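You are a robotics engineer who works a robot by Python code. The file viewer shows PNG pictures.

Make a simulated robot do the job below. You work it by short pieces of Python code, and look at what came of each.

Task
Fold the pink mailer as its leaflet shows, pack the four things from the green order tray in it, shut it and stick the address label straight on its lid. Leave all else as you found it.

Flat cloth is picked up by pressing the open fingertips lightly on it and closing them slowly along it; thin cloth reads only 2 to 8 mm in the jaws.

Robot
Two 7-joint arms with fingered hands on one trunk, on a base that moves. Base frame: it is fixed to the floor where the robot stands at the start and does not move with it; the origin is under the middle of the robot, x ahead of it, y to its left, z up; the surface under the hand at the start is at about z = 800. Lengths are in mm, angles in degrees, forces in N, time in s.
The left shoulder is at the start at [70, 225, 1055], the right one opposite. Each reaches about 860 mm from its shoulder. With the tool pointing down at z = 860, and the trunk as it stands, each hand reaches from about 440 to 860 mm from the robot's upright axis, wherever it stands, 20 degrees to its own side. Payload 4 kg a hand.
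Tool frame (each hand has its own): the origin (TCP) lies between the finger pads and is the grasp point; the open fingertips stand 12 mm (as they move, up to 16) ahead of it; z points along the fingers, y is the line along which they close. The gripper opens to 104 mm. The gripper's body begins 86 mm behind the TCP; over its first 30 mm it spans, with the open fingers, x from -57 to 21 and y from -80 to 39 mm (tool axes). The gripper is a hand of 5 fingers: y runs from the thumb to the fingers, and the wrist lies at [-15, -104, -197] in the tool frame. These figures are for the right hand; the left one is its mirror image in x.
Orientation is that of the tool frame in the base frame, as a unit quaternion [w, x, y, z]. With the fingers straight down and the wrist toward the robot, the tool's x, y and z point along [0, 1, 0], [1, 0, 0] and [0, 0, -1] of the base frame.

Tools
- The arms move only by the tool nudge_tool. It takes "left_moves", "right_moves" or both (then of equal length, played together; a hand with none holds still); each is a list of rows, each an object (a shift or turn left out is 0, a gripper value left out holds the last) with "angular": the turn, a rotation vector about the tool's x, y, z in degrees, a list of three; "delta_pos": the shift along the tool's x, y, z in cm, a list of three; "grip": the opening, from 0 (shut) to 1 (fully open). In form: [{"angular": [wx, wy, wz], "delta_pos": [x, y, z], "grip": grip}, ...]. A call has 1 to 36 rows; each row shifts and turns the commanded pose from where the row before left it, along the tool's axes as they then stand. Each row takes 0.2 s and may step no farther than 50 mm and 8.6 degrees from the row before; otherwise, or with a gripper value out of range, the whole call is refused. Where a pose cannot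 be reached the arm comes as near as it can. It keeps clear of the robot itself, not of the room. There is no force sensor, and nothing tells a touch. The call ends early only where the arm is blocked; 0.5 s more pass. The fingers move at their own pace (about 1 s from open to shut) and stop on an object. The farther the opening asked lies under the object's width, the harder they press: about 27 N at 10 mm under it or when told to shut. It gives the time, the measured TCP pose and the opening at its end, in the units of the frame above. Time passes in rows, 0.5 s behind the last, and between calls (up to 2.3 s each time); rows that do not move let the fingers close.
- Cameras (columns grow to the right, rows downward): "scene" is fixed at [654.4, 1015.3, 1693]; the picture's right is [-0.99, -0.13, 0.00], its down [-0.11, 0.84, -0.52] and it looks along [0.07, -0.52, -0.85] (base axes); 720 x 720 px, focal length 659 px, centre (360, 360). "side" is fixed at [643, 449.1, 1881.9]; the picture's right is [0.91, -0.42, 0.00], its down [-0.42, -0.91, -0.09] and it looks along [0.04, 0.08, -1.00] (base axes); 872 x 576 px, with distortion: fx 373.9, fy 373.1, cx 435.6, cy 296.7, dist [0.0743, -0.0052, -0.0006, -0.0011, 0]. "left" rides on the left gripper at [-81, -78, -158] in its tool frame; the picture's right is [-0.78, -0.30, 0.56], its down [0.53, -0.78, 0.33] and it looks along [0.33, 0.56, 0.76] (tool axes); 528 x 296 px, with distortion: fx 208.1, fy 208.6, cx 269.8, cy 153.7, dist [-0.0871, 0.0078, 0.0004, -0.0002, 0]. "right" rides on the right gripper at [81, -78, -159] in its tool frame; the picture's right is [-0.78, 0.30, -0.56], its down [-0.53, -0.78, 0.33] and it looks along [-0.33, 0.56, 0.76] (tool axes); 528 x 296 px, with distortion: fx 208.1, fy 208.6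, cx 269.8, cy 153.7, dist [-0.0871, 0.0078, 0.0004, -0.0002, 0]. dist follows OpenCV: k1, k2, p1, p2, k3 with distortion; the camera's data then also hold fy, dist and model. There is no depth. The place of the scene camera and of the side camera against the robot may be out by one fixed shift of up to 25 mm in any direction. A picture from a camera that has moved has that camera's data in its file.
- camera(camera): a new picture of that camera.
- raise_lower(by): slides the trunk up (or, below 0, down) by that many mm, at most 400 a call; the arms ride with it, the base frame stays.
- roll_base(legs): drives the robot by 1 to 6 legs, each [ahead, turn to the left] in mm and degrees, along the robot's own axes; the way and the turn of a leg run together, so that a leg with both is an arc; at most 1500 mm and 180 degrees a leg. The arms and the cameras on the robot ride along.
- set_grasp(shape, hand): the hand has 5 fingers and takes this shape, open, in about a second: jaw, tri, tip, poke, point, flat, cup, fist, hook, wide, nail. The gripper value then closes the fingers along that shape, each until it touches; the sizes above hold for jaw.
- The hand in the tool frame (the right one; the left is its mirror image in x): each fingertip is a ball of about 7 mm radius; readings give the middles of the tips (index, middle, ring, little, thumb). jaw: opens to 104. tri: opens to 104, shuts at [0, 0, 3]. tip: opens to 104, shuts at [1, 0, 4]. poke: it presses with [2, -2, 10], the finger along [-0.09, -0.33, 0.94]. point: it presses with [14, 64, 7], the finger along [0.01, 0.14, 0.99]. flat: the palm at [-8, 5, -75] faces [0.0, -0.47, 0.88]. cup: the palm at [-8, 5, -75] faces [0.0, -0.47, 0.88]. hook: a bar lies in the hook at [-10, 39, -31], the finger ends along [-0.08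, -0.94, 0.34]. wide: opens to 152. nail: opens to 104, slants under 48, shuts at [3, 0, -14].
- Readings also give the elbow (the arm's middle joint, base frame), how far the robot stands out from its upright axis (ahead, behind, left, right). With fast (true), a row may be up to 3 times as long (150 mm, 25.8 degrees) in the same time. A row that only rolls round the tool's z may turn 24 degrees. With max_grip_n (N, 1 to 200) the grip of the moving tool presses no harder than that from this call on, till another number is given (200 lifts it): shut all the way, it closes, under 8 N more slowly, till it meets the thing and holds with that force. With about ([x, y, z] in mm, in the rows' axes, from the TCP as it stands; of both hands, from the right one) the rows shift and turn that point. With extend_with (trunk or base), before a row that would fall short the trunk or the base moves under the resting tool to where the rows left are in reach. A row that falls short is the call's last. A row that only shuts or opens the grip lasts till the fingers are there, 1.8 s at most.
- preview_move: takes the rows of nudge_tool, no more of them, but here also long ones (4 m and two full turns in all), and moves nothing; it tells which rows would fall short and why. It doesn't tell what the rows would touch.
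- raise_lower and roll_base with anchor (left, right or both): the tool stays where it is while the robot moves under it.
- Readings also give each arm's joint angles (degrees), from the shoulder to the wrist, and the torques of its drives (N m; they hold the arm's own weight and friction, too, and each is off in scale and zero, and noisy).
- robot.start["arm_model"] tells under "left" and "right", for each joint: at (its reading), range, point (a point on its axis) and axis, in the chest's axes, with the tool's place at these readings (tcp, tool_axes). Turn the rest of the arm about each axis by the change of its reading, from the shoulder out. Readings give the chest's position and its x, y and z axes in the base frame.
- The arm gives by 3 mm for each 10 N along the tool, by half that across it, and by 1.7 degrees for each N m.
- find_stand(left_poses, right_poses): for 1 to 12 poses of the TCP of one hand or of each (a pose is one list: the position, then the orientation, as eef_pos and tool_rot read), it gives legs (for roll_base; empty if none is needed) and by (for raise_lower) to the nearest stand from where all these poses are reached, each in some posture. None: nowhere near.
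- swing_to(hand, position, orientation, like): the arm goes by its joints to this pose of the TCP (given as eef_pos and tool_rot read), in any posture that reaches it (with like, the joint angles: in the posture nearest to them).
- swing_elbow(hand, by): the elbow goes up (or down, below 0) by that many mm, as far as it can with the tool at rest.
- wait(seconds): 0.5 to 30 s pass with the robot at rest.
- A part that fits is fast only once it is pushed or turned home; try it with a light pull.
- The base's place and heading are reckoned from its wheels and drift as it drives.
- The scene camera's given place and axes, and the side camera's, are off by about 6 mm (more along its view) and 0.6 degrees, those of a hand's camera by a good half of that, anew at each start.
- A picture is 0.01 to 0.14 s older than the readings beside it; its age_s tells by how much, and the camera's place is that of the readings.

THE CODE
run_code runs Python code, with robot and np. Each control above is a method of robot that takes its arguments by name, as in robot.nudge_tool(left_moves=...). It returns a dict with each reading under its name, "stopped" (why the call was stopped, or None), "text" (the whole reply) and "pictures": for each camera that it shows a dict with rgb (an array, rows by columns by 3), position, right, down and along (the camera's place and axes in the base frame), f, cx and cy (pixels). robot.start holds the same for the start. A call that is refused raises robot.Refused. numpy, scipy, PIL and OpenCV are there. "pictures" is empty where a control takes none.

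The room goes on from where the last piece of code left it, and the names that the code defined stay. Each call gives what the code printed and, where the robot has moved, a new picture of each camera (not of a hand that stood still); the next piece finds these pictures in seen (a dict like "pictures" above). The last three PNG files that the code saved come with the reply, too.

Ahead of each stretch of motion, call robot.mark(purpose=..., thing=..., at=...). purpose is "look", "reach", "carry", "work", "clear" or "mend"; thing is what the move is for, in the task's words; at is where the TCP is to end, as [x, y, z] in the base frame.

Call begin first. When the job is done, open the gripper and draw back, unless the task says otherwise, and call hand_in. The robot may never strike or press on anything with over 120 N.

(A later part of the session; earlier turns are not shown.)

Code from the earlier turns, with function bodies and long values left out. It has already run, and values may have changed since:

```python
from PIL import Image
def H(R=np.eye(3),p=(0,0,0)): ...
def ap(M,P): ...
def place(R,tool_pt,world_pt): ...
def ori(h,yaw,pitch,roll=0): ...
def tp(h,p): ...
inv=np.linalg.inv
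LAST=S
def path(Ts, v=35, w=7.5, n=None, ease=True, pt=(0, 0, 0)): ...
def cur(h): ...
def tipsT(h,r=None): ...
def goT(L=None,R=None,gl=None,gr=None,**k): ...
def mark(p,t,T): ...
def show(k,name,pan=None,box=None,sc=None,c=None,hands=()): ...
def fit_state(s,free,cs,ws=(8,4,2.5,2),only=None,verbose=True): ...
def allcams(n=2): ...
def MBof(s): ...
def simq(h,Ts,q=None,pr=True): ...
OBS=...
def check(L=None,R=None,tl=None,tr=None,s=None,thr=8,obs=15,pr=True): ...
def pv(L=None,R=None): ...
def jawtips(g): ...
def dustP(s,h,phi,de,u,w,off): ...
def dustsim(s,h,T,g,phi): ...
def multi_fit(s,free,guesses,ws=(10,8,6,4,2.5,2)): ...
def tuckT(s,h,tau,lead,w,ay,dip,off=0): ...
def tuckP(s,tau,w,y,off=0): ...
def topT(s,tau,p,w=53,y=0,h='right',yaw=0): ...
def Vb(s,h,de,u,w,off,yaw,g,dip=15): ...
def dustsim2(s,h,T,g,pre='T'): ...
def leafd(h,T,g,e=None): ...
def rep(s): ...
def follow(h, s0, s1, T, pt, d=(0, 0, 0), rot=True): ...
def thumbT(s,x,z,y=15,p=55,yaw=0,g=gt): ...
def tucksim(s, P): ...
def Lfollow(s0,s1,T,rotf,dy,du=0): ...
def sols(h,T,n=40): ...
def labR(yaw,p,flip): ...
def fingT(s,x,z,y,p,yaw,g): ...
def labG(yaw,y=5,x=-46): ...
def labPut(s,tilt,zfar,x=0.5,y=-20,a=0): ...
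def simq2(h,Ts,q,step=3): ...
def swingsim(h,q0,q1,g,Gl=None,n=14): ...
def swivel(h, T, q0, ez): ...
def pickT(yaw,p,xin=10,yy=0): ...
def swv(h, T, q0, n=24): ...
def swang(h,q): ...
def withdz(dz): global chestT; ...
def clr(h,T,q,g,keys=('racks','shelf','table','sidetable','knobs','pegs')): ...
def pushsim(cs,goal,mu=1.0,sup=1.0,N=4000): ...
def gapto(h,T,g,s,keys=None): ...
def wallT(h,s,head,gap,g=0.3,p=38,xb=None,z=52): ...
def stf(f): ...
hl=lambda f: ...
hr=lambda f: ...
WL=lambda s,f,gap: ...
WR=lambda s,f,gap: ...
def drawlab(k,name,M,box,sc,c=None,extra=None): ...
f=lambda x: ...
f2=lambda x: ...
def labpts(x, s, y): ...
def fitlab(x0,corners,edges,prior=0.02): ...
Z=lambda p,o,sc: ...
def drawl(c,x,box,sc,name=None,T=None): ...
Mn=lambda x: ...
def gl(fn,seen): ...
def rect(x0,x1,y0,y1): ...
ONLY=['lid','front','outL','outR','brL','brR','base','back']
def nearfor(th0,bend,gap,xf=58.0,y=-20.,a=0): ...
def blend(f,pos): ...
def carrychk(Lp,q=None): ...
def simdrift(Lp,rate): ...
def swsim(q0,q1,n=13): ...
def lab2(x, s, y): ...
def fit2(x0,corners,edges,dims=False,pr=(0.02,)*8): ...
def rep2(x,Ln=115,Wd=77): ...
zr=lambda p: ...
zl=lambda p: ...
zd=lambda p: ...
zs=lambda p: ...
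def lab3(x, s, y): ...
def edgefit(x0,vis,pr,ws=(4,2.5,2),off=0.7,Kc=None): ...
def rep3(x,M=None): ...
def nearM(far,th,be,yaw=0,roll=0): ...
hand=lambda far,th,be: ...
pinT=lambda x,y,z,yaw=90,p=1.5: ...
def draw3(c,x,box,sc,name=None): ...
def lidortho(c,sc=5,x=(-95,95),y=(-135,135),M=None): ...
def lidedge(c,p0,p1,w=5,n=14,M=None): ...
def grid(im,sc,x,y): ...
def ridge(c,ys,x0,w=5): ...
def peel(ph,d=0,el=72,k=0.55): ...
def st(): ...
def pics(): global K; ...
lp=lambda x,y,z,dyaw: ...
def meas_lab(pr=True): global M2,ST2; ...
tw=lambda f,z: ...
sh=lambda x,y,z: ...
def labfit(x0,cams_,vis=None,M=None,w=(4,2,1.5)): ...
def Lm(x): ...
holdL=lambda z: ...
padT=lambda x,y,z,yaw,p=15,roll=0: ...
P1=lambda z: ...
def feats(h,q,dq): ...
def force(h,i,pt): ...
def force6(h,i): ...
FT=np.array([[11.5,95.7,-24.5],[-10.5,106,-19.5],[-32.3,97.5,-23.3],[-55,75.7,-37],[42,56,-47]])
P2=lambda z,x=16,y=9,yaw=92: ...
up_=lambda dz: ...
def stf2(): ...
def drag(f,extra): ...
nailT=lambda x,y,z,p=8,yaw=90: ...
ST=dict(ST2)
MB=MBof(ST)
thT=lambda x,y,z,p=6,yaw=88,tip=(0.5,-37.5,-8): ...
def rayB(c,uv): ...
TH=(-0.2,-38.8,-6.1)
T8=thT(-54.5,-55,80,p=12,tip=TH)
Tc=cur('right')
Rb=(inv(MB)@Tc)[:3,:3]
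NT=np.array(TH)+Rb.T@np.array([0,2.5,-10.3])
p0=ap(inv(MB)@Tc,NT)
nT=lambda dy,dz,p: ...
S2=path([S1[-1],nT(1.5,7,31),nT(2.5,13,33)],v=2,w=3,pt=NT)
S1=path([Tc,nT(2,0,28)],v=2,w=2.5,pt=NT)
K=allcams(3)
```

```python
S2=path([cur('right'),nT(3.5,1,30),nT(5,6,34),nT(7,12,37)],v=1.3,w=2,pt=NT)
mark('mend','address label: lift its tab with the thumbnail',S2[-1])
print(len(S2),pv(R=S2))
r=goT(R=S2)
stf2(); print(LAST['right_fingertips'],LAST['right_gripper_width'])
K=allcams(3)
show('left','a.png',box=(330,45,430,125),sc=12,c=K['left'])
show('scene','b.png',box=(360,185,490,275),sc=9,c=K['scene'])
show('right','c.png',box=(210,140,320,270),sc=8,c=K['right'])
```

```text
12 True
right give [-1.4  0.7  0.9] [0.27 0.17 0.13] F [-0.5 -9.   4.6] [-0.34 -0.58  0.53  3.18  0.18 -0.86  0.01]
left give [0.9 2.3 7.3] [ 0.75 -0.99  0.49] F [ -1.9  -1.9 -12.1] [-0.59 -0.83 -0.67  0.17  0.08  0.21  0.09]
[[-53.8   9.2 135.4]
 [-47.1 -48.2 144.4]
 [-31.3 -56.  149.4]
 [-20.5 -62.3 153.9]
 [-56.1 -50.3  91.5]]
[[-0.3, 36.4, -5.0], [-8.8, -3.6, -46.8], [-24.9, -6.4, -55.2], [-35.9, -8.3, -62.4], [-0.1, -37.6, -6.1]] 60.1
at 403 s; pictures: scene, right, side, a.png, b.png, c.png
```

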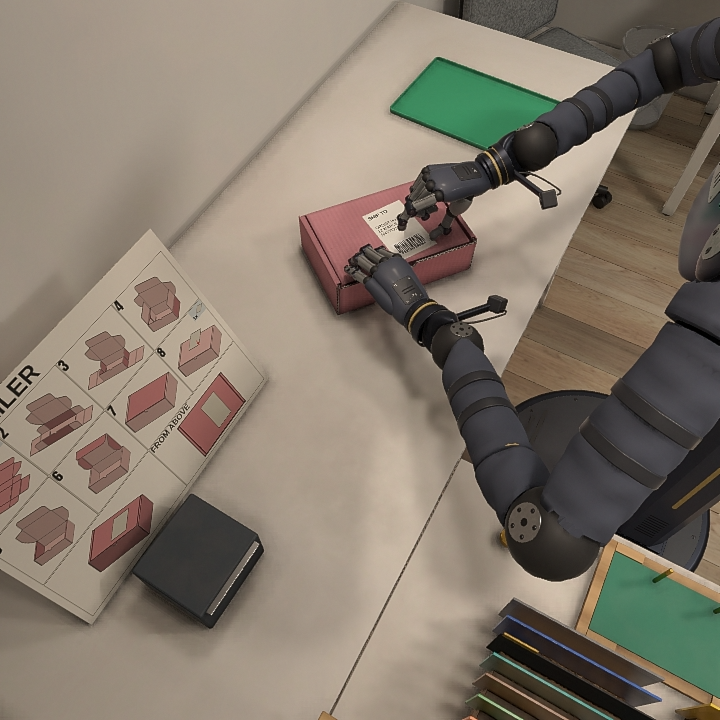

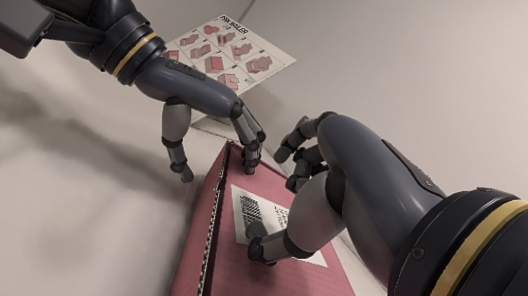

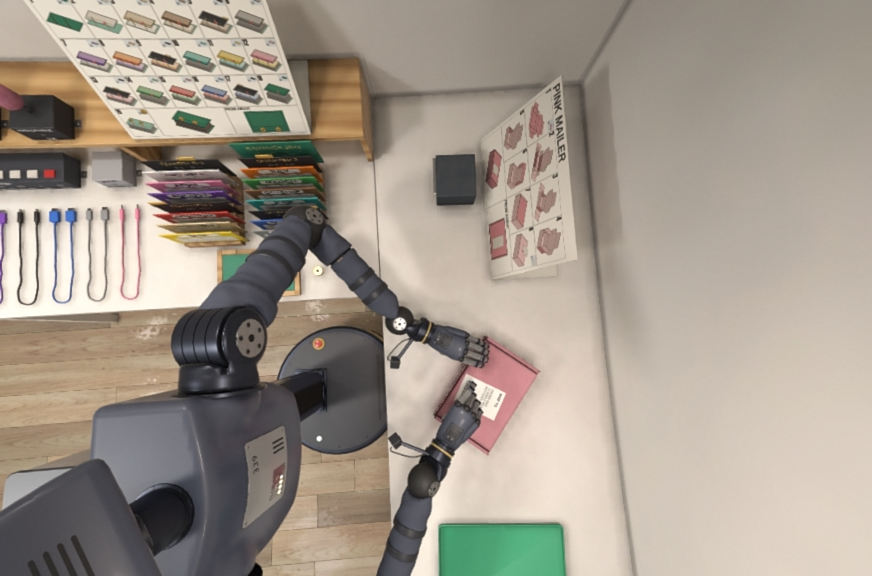

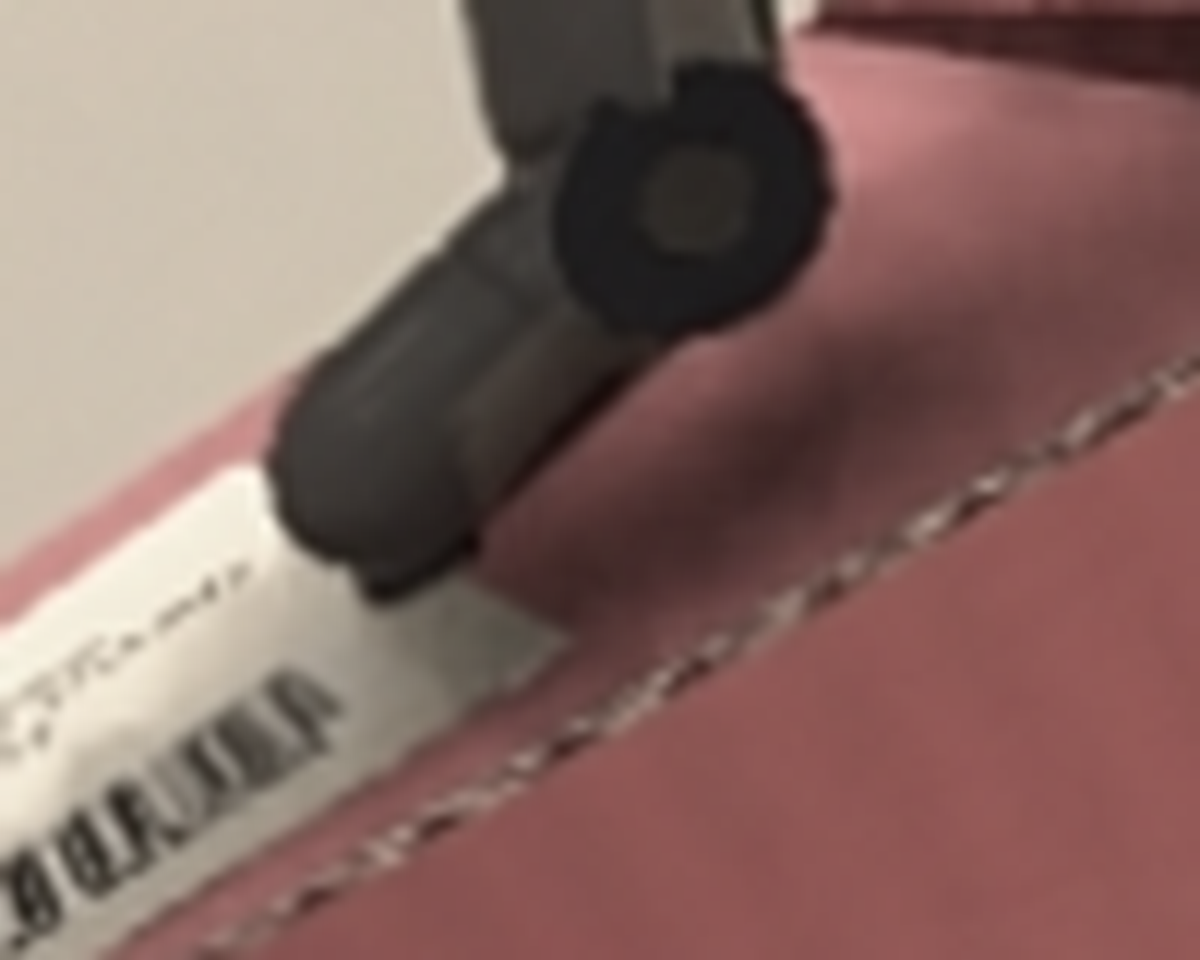

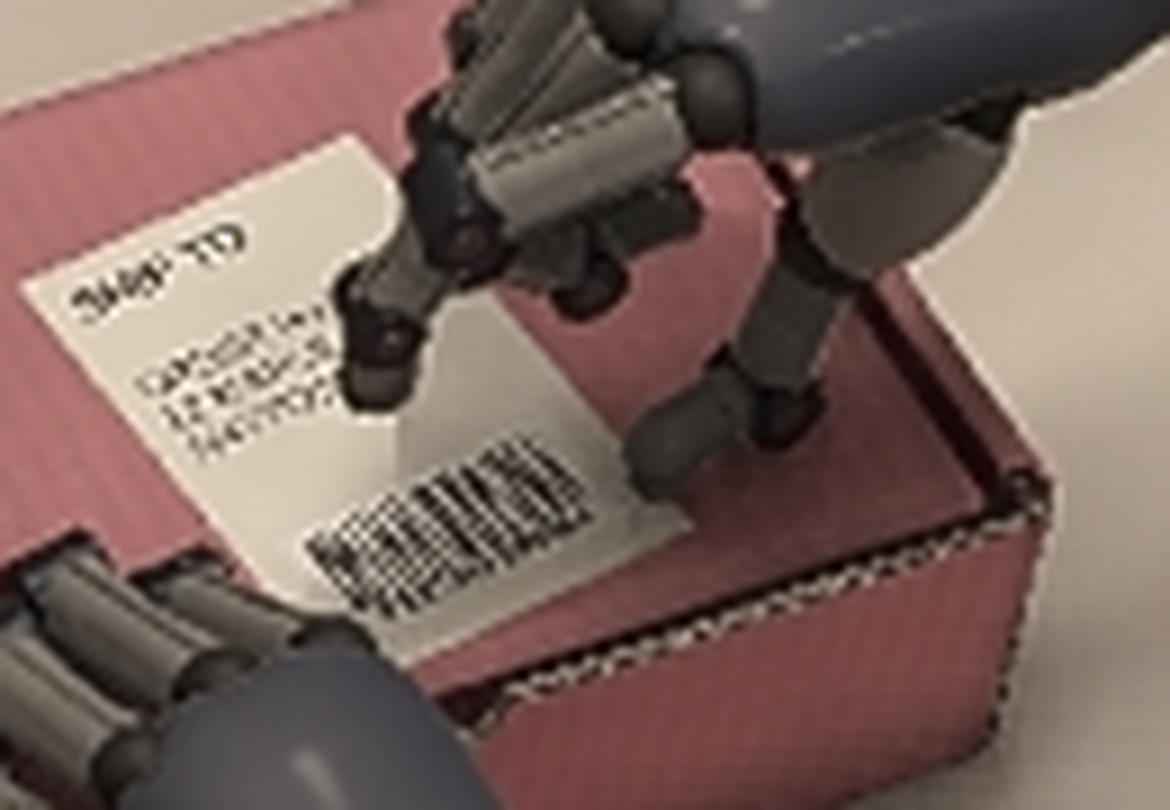

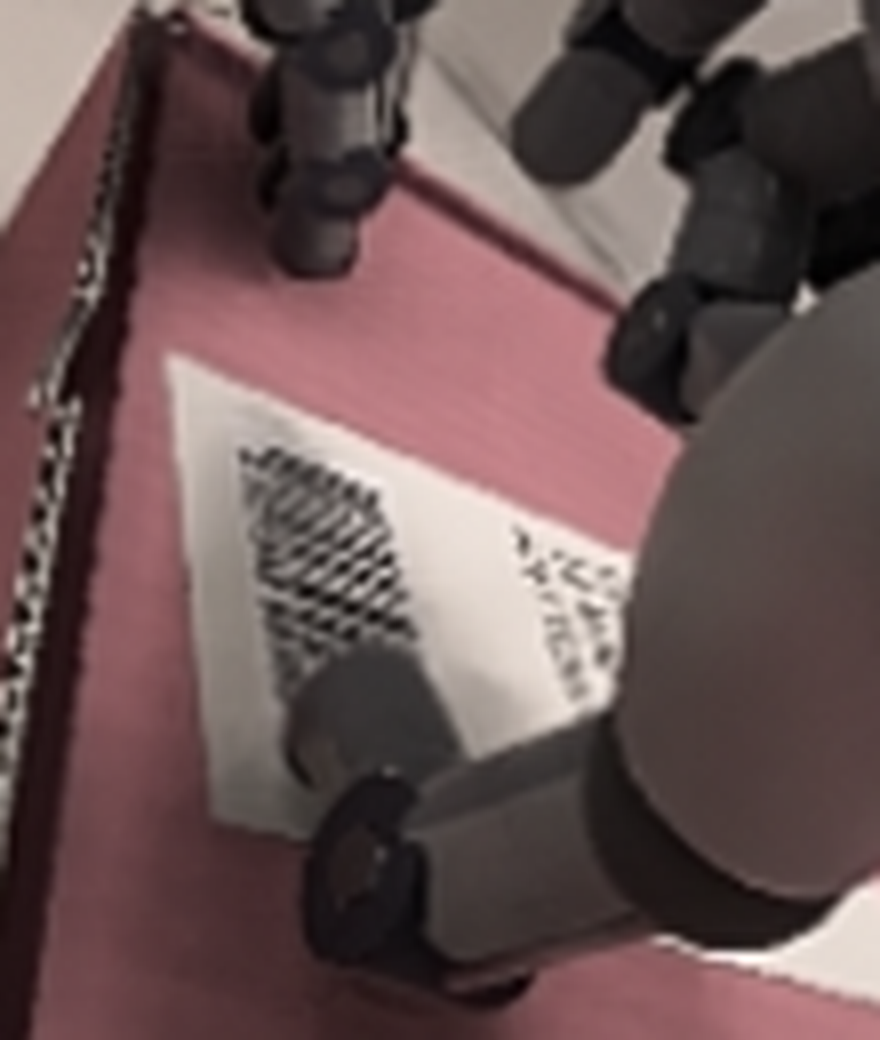

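```python
K=allcams(6)
d=MB[:3,:3]@np.array([0,5.,0]); S0=dict(ST); S0['x']+=d[0]; S0['y']+=d[1]
for cs in (['scene'],['side'],['scene','side']):
    ST2=fit_state(S0,['x','y','a'],[K[c_] for c_ in cs],(5,3,2),only=ONLY); M2=MBof(ST2)
    labfit((-13,-17,7.5),cs,M=M2)
xr2,yr2=(-95,95),(-130,130)
Image.fromarray(grid(lidortho(K['scene'],4,xr2,yr2,M2),4,xr2,yr2)).save('a.png')
Image.fromarray(grid(lidortho(K['side'],4,xr2,yr2,M2),4,xr2,yr2)).save('b.png')
```

```text
{'x': (274.9, 0.2), 'y': (15.8, 0.2), 'a': (-37.4, 0.1)} n [299] med 0.26
['scene'] label [-12.77 -16.89   7.88] n 42 med 0.2
{'x': (275.7, 0.3), 'y': (14.6, 0.3), 'a': (-37.1, 0.2)} n [245] med 0.24
['side'] label [-13.77 -16.82   8.05] n 47 med 0.21
{'x': (275.4, 0.2), 'y': (15.2, 0.2), 'a': (-37.2, 0.1)} n [297, 247] med 0.23
['scene', 'side'] label [-13.31 -16.97   8.01] n 89 med 0.21
at 403 s; pictures: a.png, b.png
```

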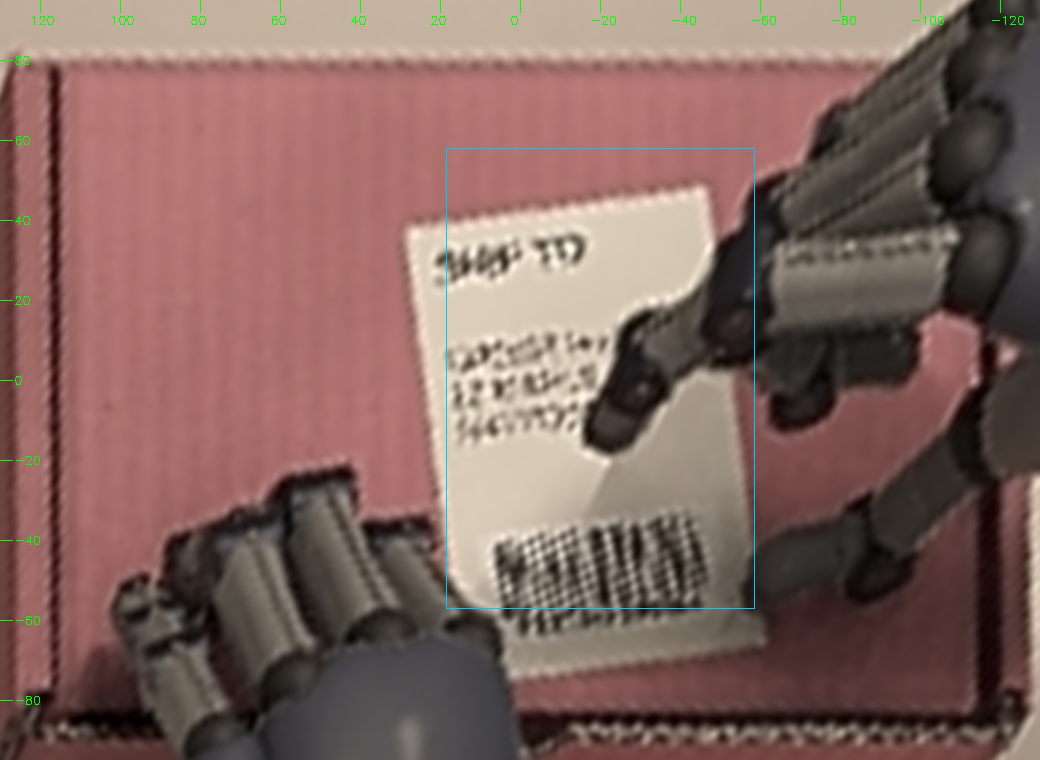

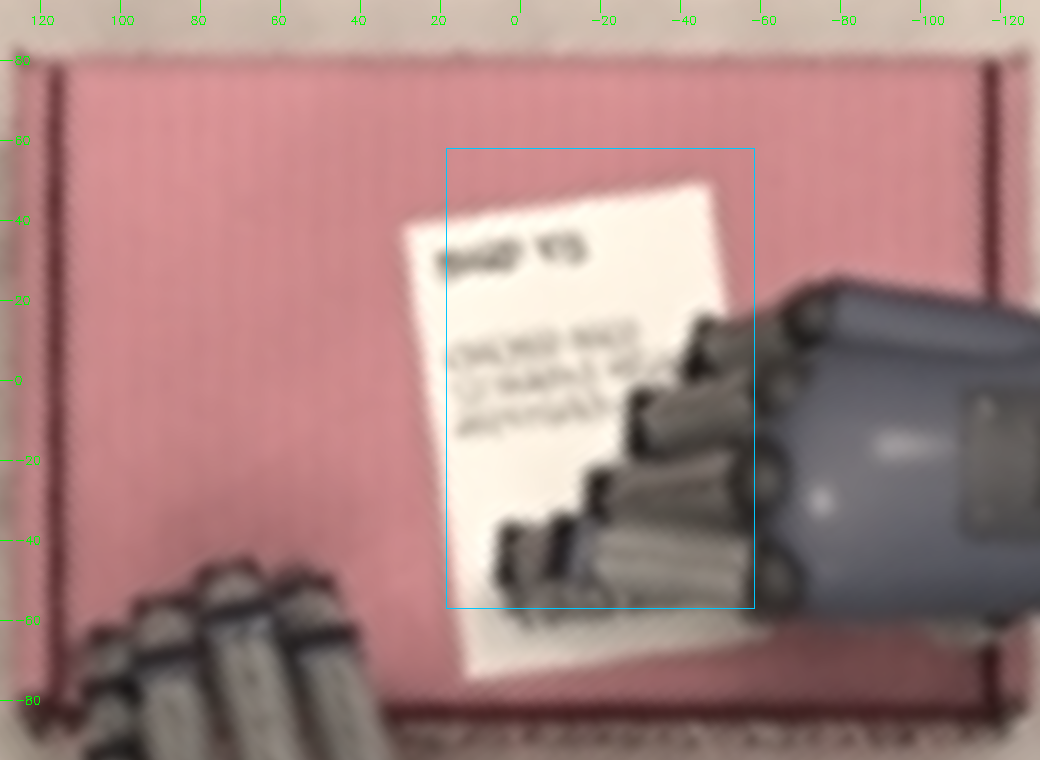

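```python
ST=dict(ST2); MB=MBof(ST)
print(np.array(FT))
FL=np.array([tp('left',p) for p in FT])
padL=lambda x,y,z,yaw=-8,p=17,roll=0:MB@place(ori('left',yaw,p,roll),FL[1],(x,y,z))
print('left now',ap(inv(MB),tipsT('left')).round(0))
Lup=H(np.eye(3),(0,0,26))@cur('left')
print('flat at Lup',ap(inv(MB)@Lup,FL).round(0))
L2=padL(-42,78,84); print('flat on lid',ap(inv(MB)@L2,FL).round(0), 'TCP',ap(inv(MB),L2[:3,3]).round(0))
R6=thT(-54.5,-71,90,p=13,tip=TH)
PL=path([Lup,padL(-42,78,104),padL(-42,78,84)],v=25,pt=FL[1]); PR=path([cur('right'),R6],v=10,pt=TH)
check(L=PL,R=PR,tl=FL)
```

```text
[[ 11.5  95.7 -24.5]
 [-10.5 106.  -19.5]
 [-32.3  97.5 -23.3]
 [-55.   75.7 -37. ]
 [ 42.   56.  -47. ]]
left now [[ -55.   58.   82.]
 [ -58.   75.   83.]
 [ -62.   91.   87.]
 [ -72.  104.   98.]
 [-113.   53.   32.]]
flat at Lup [[-29.  55. 159.]
 [-22.  78. 162.]
 [-34.  98. 160.]
 [-63. 116. 156.]
 [-68.  17. 151.]]
flat on lid [[-50.  55.  86.]
 [-42.  78.  84.]
 [-54.  98.  85.]
 [-82. 117.  92.]
 [-90.  18.  96.]] TCP [-135.   54.   34.]
0  LR L3/I2:-7
1  LR L3/I2:-12
2  LR L3/I2:-6
3  LR L3/I3:-1
4  LR L3/I3:3
5  LR L3/I3:7
end q {'left': [68, 58, -117, 116, 161, 35, -82], 'right': [60, 29, -89, 106, 29, -42, 43]}
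at 403 s; pictures: none, as the robot has not moved
```

```python
print([j['range'] for j in robot.start['arm_model']['left']['joints']] if 'joints' in robot.start['arm_model']['left'] else robot.start['arm_model']['left'].keys())
print(OBS)
for yaw,p in((-8,17),(-20,17),(-30,17),(-20,20),(0,17)):
    PL=path([Lup,padL(-42,78,104,yaw,p),padL(-42,78,84,yaw,p)],v=25,pt=FL[1])
    print(yaw,p); check(L=PL,R=[R6],tl=FT); print(pv(L=path([cur('left'),Lup])+PL))
```

```text
dict_keys(['at', 'range', 'point', 'axis', 'slides', 'tcp', 'tool_axes'])
{'sidetable': ((-900, 302, -40), (0, 900, 2)), 'knobs': ((-195, 360, 0), (-90, 400, 25)), 'pegs': ((-385, 335, 0), (-292, 350, 66)), 'racks': (array([-520,  485,    0]), array([-131,  700,  143])), 'tray': ((122, -556, 0), (462, -328, 26)), 'stand': (array([470, 315,   0]), array([620, 800, 330])), 'disp': (array([169, 553,   0]), array([290, 675,  74])), 'table': ((0, -700, -40), (625, 900, 0)), 'shelf': (array([-900,  688,    0]), array([  0, 950, 420]))}
-8 17
0  LR T3/I1:2
1  LR T3/I1:10
2  LR T3/I2:17
3  LR T3/I2:22
4  LR T3/I2:25
5  LR T3/I3:28
end q {'left': [68, 58, -117, 116, 161, 35, -82], 'right': [61, 29, -91, 106, 29, -42, 44]}
True
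-20 17
0  LR T3/I1:0
1  LR T3/I1:4
2  LR T3/I2:8
3  l:IK14 LR T3/I2:9
4  l:IK17 LR T3/I3:10
5  l:IK8 LR T3/I3:13
end q {'left': [71, 50, -123, 119, 163, 56, -73], 'right': [61, 29, -91, 106, 29, -42, 44]}
True
-30 17
0  LR T3/I1:-1
1  LR T3/I1:-1
2  LR T3/I1:-1
3  LR T3/I2:-0
4  l:IK22 LR T3/I2:-2
5  l:IK24 LR T3/I3:-2
6  l:IK18 LR T3/I3:2
end q {'left': [20, 45, -63, 120, 163, 63, -108], 'right': [61, 29, -91, 106, 29, -42, 44]}
left hand would fall short: row 7 (row 7: joint 5 at its end (1 is at the shoulder); short by 4.0 mm and 3.0 degrees; another posture of the arm reaches the last pose; with extend_with the robot looks for a place from which the rows are in reach)
left fingertips at the last pose, as now bent (base frame): [[678.0, 353.0, 842.0], [686.0, 368.0, 842.0], [694.0, 383.0, 846.0], [699.0, 397.0, 859.0], [615.0, 393.0, 820.0]]
False
-20 20
0  LR T3/I1:0
1  LR T3/I1:6
2  LR T3/I2:10
3  l:IK6 LR T3/I3:12
4  LR T3/I3:15
end q {'left': [36, 55, -83, 118, 163, 49, -95], 'right': [61, 29, -91, 106, 29, -42, 44]}
True
0 17
0  LR T3/I1:3
1  LR T3/I1:13
2  LR T3/I1:23
3  LR T3/I2:30
end q {'left': [67, 62, -113, 112, 161, 21, -87], 'right': [61, 29, -91, 106, 29, -42, 44]}
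True
at 403 s; pictures: scene, side
```

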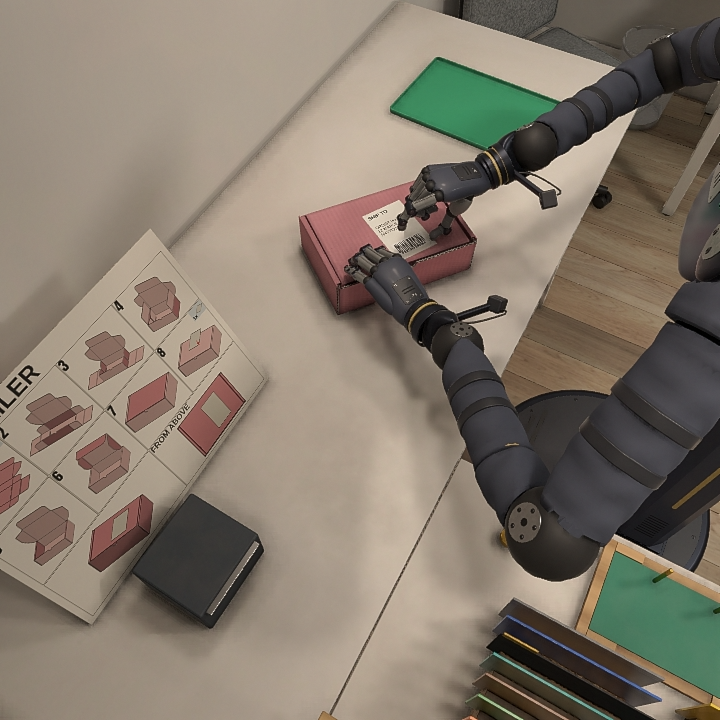

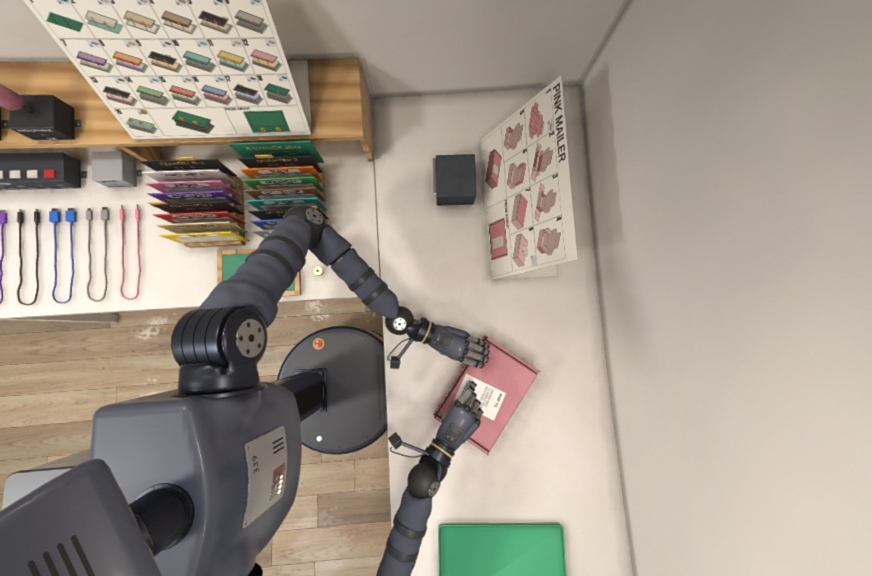

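```python
print(np.array(robot.start['arm_model']['left']['range']))
IT=tp('left',jawtips(0.6)[0]); print(IT, ap(inv(MB)@cur('left'),IT).round(1))
hL=lambda x,y,z,p,yaw=-6:MB@place(ori('left',yaw,p),IT,(x,y,z))
for p in (50,55):
    PL=path([cur('left'),hL(-50,66,86,(p+40)/2),hL(-48,68,72,p)],v=8,w=4,pt=IT)
    print(p,ap(inv(MB)@PL[-1],tp('left',jawtips(0.6))).round(0).tolist()); check(L=PL,R=[R6],obs=40); simq('left',PL); print(pv(L=PL))
K=allcams(4); show('right','a.png',box=(200,110,290,200),sc=12,c=K['right'])
```

```text
[[ -66.  170.]
 [ -23.  147.]
 [-147.  147.]
 [   2.  144.]
 [-164.  164.]
 [-115.  115.]
 [-172.  172.]]
[-6.  38.2  3.4] [-55.4  55.7  75. ]
50 [[-48.0, 68.0, 72.0], [-49.0, 85.0, 72.0], [-53.0, 101.0, 75.0], [-68.0, 115.0, 85.0], [-99.0, 69.0, 13.0]]
2  l:racks/upper:36
3  l:racks/upper:38
4  l:racks/upper:38
end q {'left': [11, 47, -52, 96, 71, 21, -29], 'right': [61, 29, -91, 106, 29, -42, 44]}
   ([13, 51, -55, 107, 121, 21, -75], [-133, 441, 240], 0)
   ([9, 49, -48, 105, 109, 15, -65], [-144, 435, 230], 0)
   ([6, 46, -44, 102, 87, 12, -47], [-153, 425, 218], 0)
   ([9, 47, -49, 98, 74, 18, -33], [-143, 425, 220], 0)
   ([11, 47, -52, 96, 71, 21, -29], [-138, 425, 221], 0)
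   ([11, 47, -52, 96, 71, 21, -29], [-138, 425, 221], 0)
True
55 [[-48.0, 68.0, 72.0], [-49.0, 85.0, 72.0], [-54.0, 101.0, 75.0], [-69.0, 115.0, 83.0], [-94.0, 69.0, 9.0]]
1  l:racks/upper:39
2  l:racks/upper:36
3  l:racks/upper:38
4  l:racks/upper:40
5  l:racks/upper:40 l:table/T3:2
end q {'left': [13, 46, -57, 92, 64, 30, -22], 'right': [61, 29, -91, 106, 29, -42, 44]}
   ([13, 51, -54, 107, 120, 21, -74], [-135, 440, 238], 0)
   ([8, 48, -48, 105, 106, 16, -64], [-147, 432, 226], 0)
   ([7, 47, -45, 102, 84, 14, -43], [-152, 426, 219], 0)
   ([10, 47, -51, 99, 73, 21, -31], [-141, 428, 223], 0)
   ([13, 47, -55, 94, 66, 27, -24], [-132, 424, 222], 0)
   ([13, 46, -57, 92, 64, 30, -22], [-129, 421, 220], 0)
   ([13, 46, -57, 92, 64, 30, -22], [-129, 421, 220], 0)
True
at 403 s; pictures: scene, side, a.png
```

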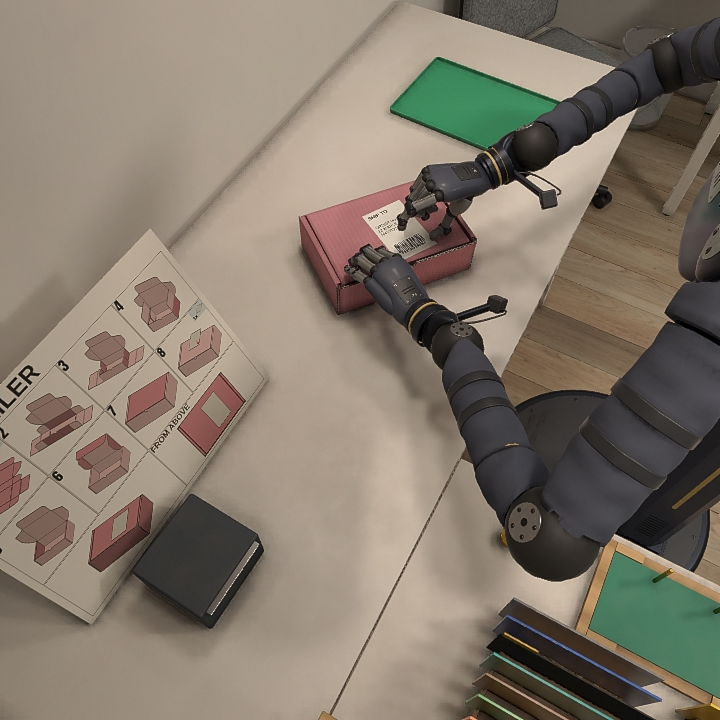

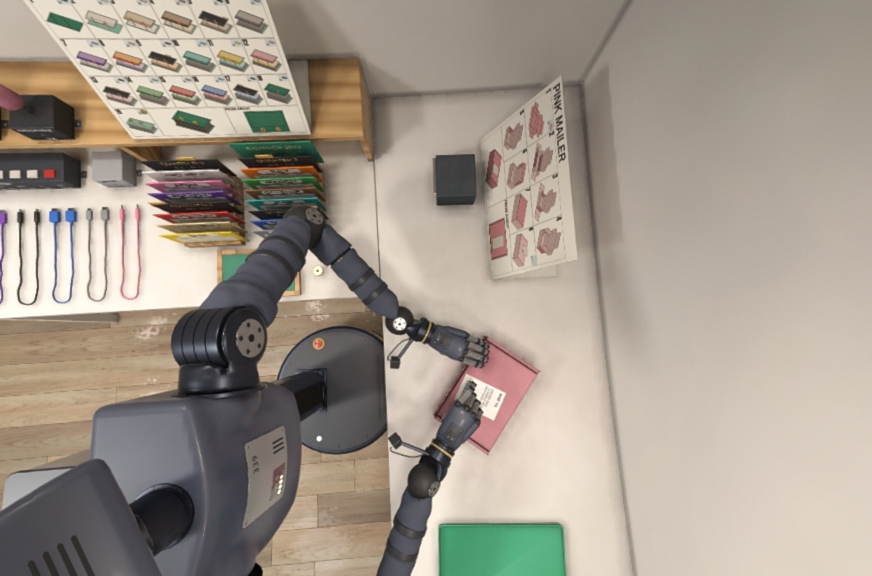

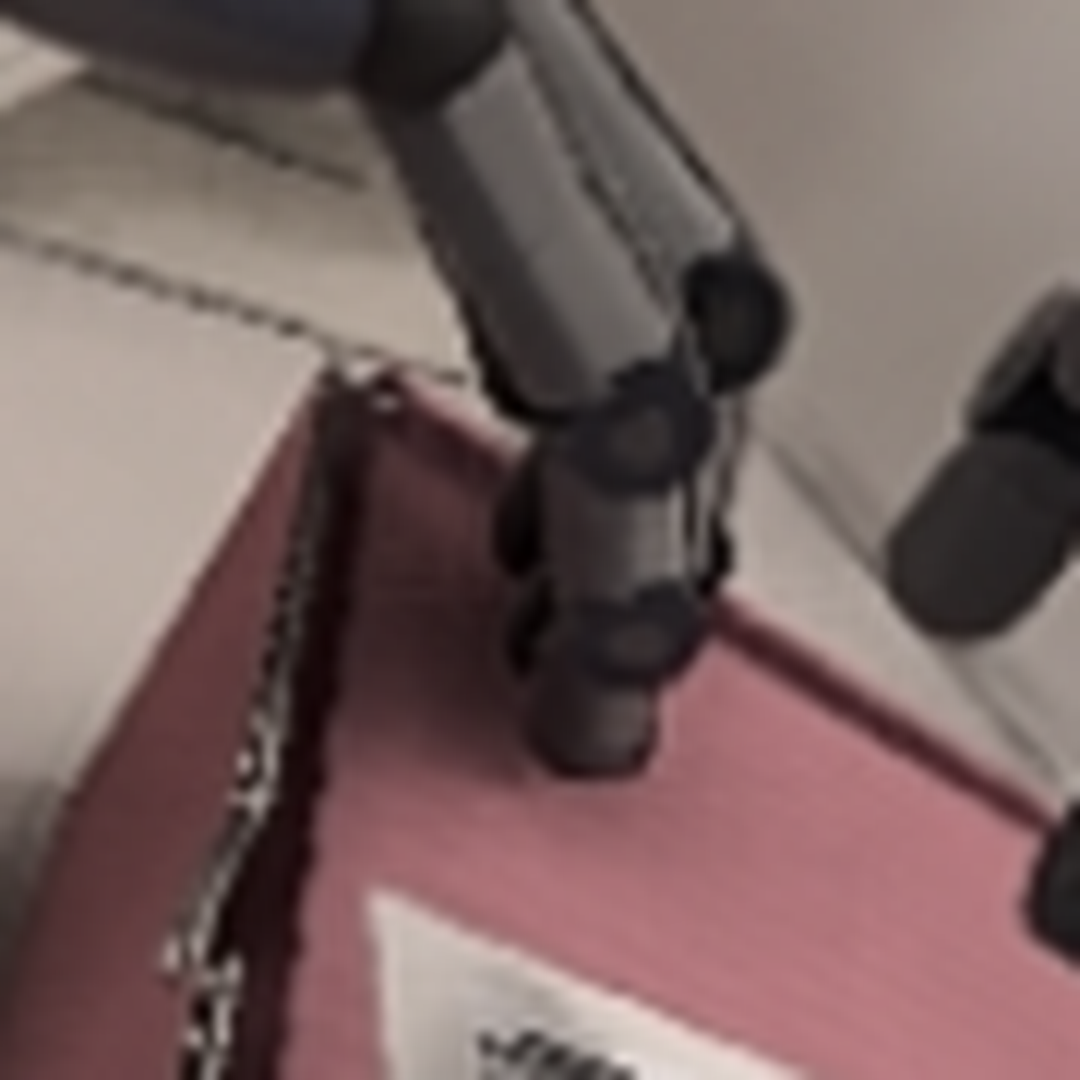

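```python
IT3=tp('left',jawtips(0.3)[0])
bL=lambda x,y,z,p=38,yaw=-4:MB@place(ori('left',yaw,p),IT3,(x,y,z))
Lc=cur('left')
W=[Lc,hL(-58,60,96,40,-7),bL(-62,135,104),bL(-60,150,84),bL(-58,146,60),bL(-58,135,56)]
PL=path(W,v=22,w=4,pt=IT3); print(len(PL))
gl=list(np.r_[0.6,0.6,np.linspace(0.55,0.3,4),[0.3]*(len(PL)-6)])
for T,g in zip(PL,gl): print(ap(inv(MB)@T,tp('left',jawtips(g)))[[0,4]].round(0).tolist(),round(g,2))
check(L=PL,R=[R6],tl=[jawtips(g) for g in gl],s=ST,thr=4,obs=40); simq('left',PL); print(pv(L=PL))
```

```text
9
[[-56.0, 57.0, 87.0], [-117.0, 54.0, 38.0]] 0.6
[[-59.0, 64.0, 100.0], [-119.0, 63.0, 51.0]] 0.6
[[-60.0, 82.0, 105.0], [-117.0, 83.0, 60.0]] 0.55
[[-60.0, 106.0, 107.0], [-110.0, 108.0, 68.0]] 0.47
[[-60.0, 128.0, 107.0], [-104.0, 131.0, 73.0]] 0.38
[[-61.0, 144.0, 97.0], [-98.0, 148.0, 70.0]] 0.3
[[-60.0, 150.0, 76.0], [-97.0, 153.0, 49.0]] 0.3
[[-58.0, 144.0, 58.0], [-95.0, 147.0, 31.0]] 0.3
[[-58.0, 135.0, 56.0], [-95.0, 138.0, 28.0]] 0.3
8  l:feL/I2:1 l:outL/I2:-2 l:brL/I2:-2
end q {'left': [12, 47, -38, 93, 123, -4, -79], 'right': [61, 29, -91, 106, 29, -42, 44]}
   ([15, 53, -57, 109, 126, 22, -79], [-128, 449, 251], 0)
   ([17, 56, -57, 110, 128, 19, -78], [-125, 458, 264], 0)
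   ([19, 57, -56, 109, 130, 16, -77], [-121, 464, 274], 0)
   ([21, 58, -55, 106, 130, 11, -76], [-117, 467, 281], 0)
   ([22, 58, -52, 103, 130, 6, -74], [-113, 467, 282], 0)
   ([20, 56, -47, 99, 128, 1, -74], [-115, 460, 271], 0)
   ([15, 51, -40, 94, 125, -4, -76], [-124, 443, 245], 0)
   ([12, 47, -37, 92, 124, -6, -79], [-130, 429, 227], 0)
   ([12, 47, -38, 93, 123, -4, -79], [-132, 428, 226], 0)
   ([12, 47, -38, 93, 123, -4, -79], [-132, 428, 226], 0)
True
at 403 s; pictures: scene, side
```

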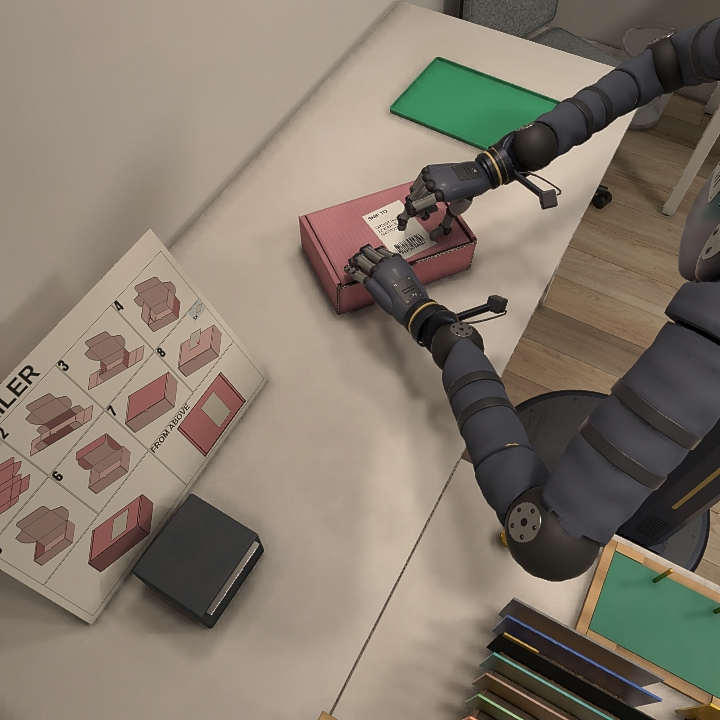

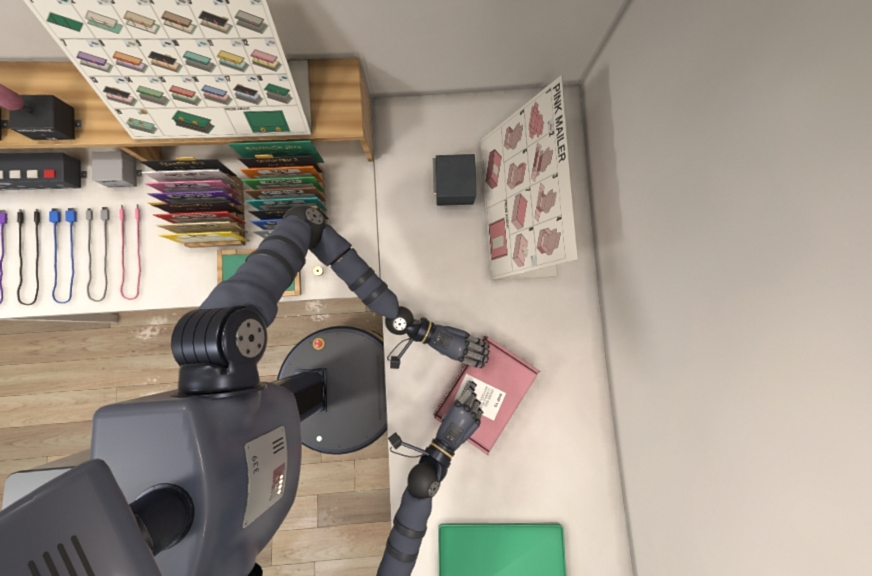

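```python
W=[Lc,hL(-58,60,96,40,-7),bL(-63,135,104),bL(-61,150,84),bL(-58,146,60),bL(-58,136,56)]
PL=path(W,v=20,w=4,pt=IT3); n=len(PL)
gl=list(np.r_[[0.6]*3,np.linspace(0.55,0.3,4),[0.3]*(n-7)])
RA=thT(-54.5,-70,92,p=22,tip=TH); RB=thT(-54.5,-70,78,p=22,tip=TH)
PR=path([cur('right'),RA],n=n-3,pt=TH)+path([RA,RB],n=3,pt=TH)
print(n,len(PR))
mark('mend','pink mailer: brace it to straighten the address label',PL[-1])
r=goT(L=PL,R=PR,gl=gl)
stf2(); print(ap(inv(MB),tipsT('left')).round(1)); print(LAST['left_elbow'])
K=allcams(3)
show('scene','b.png',box=(290,160,500,340),sc=6,c=K['scene'])
show('right','c.png',box=(150,60,330,270),sc=5,c=K['right'])
```

```text
10 10
right give [-1.1 -0.   6.8] [ 0.26 -0.06  0.36] F [-1.9 -3.  -4.4] [-0.34 -0.08  0.01  0.08 -0.17 -0.04 -0.  ]
left give [-0.9 -0.2  0.6] [0.34 0.13 0.35] F [ 4.4 -0.8 -2.9] [-0.4  -0.24  0.86  0.1   0.02  0.04 -0.03]
[[-53.3   0.  112.1]
 [-46.3 -53.1 135.7]
 [-30.4 -59.3 142.4]
 [-19.5 -64.1 148.3]
 [-54.5 -68.   85.6]]
[[-59.  136.2  56.3]
 [-59.6 152.7  56.6]
 [-63.7 169.7  60. ]
 [-70.6 184.4  70.9]
 [-97.  139.7  28.9]]
[460.3, 796.0, 1026.3]
at 407 s; pictures: scene, right, left, side, b.png, c.png
```

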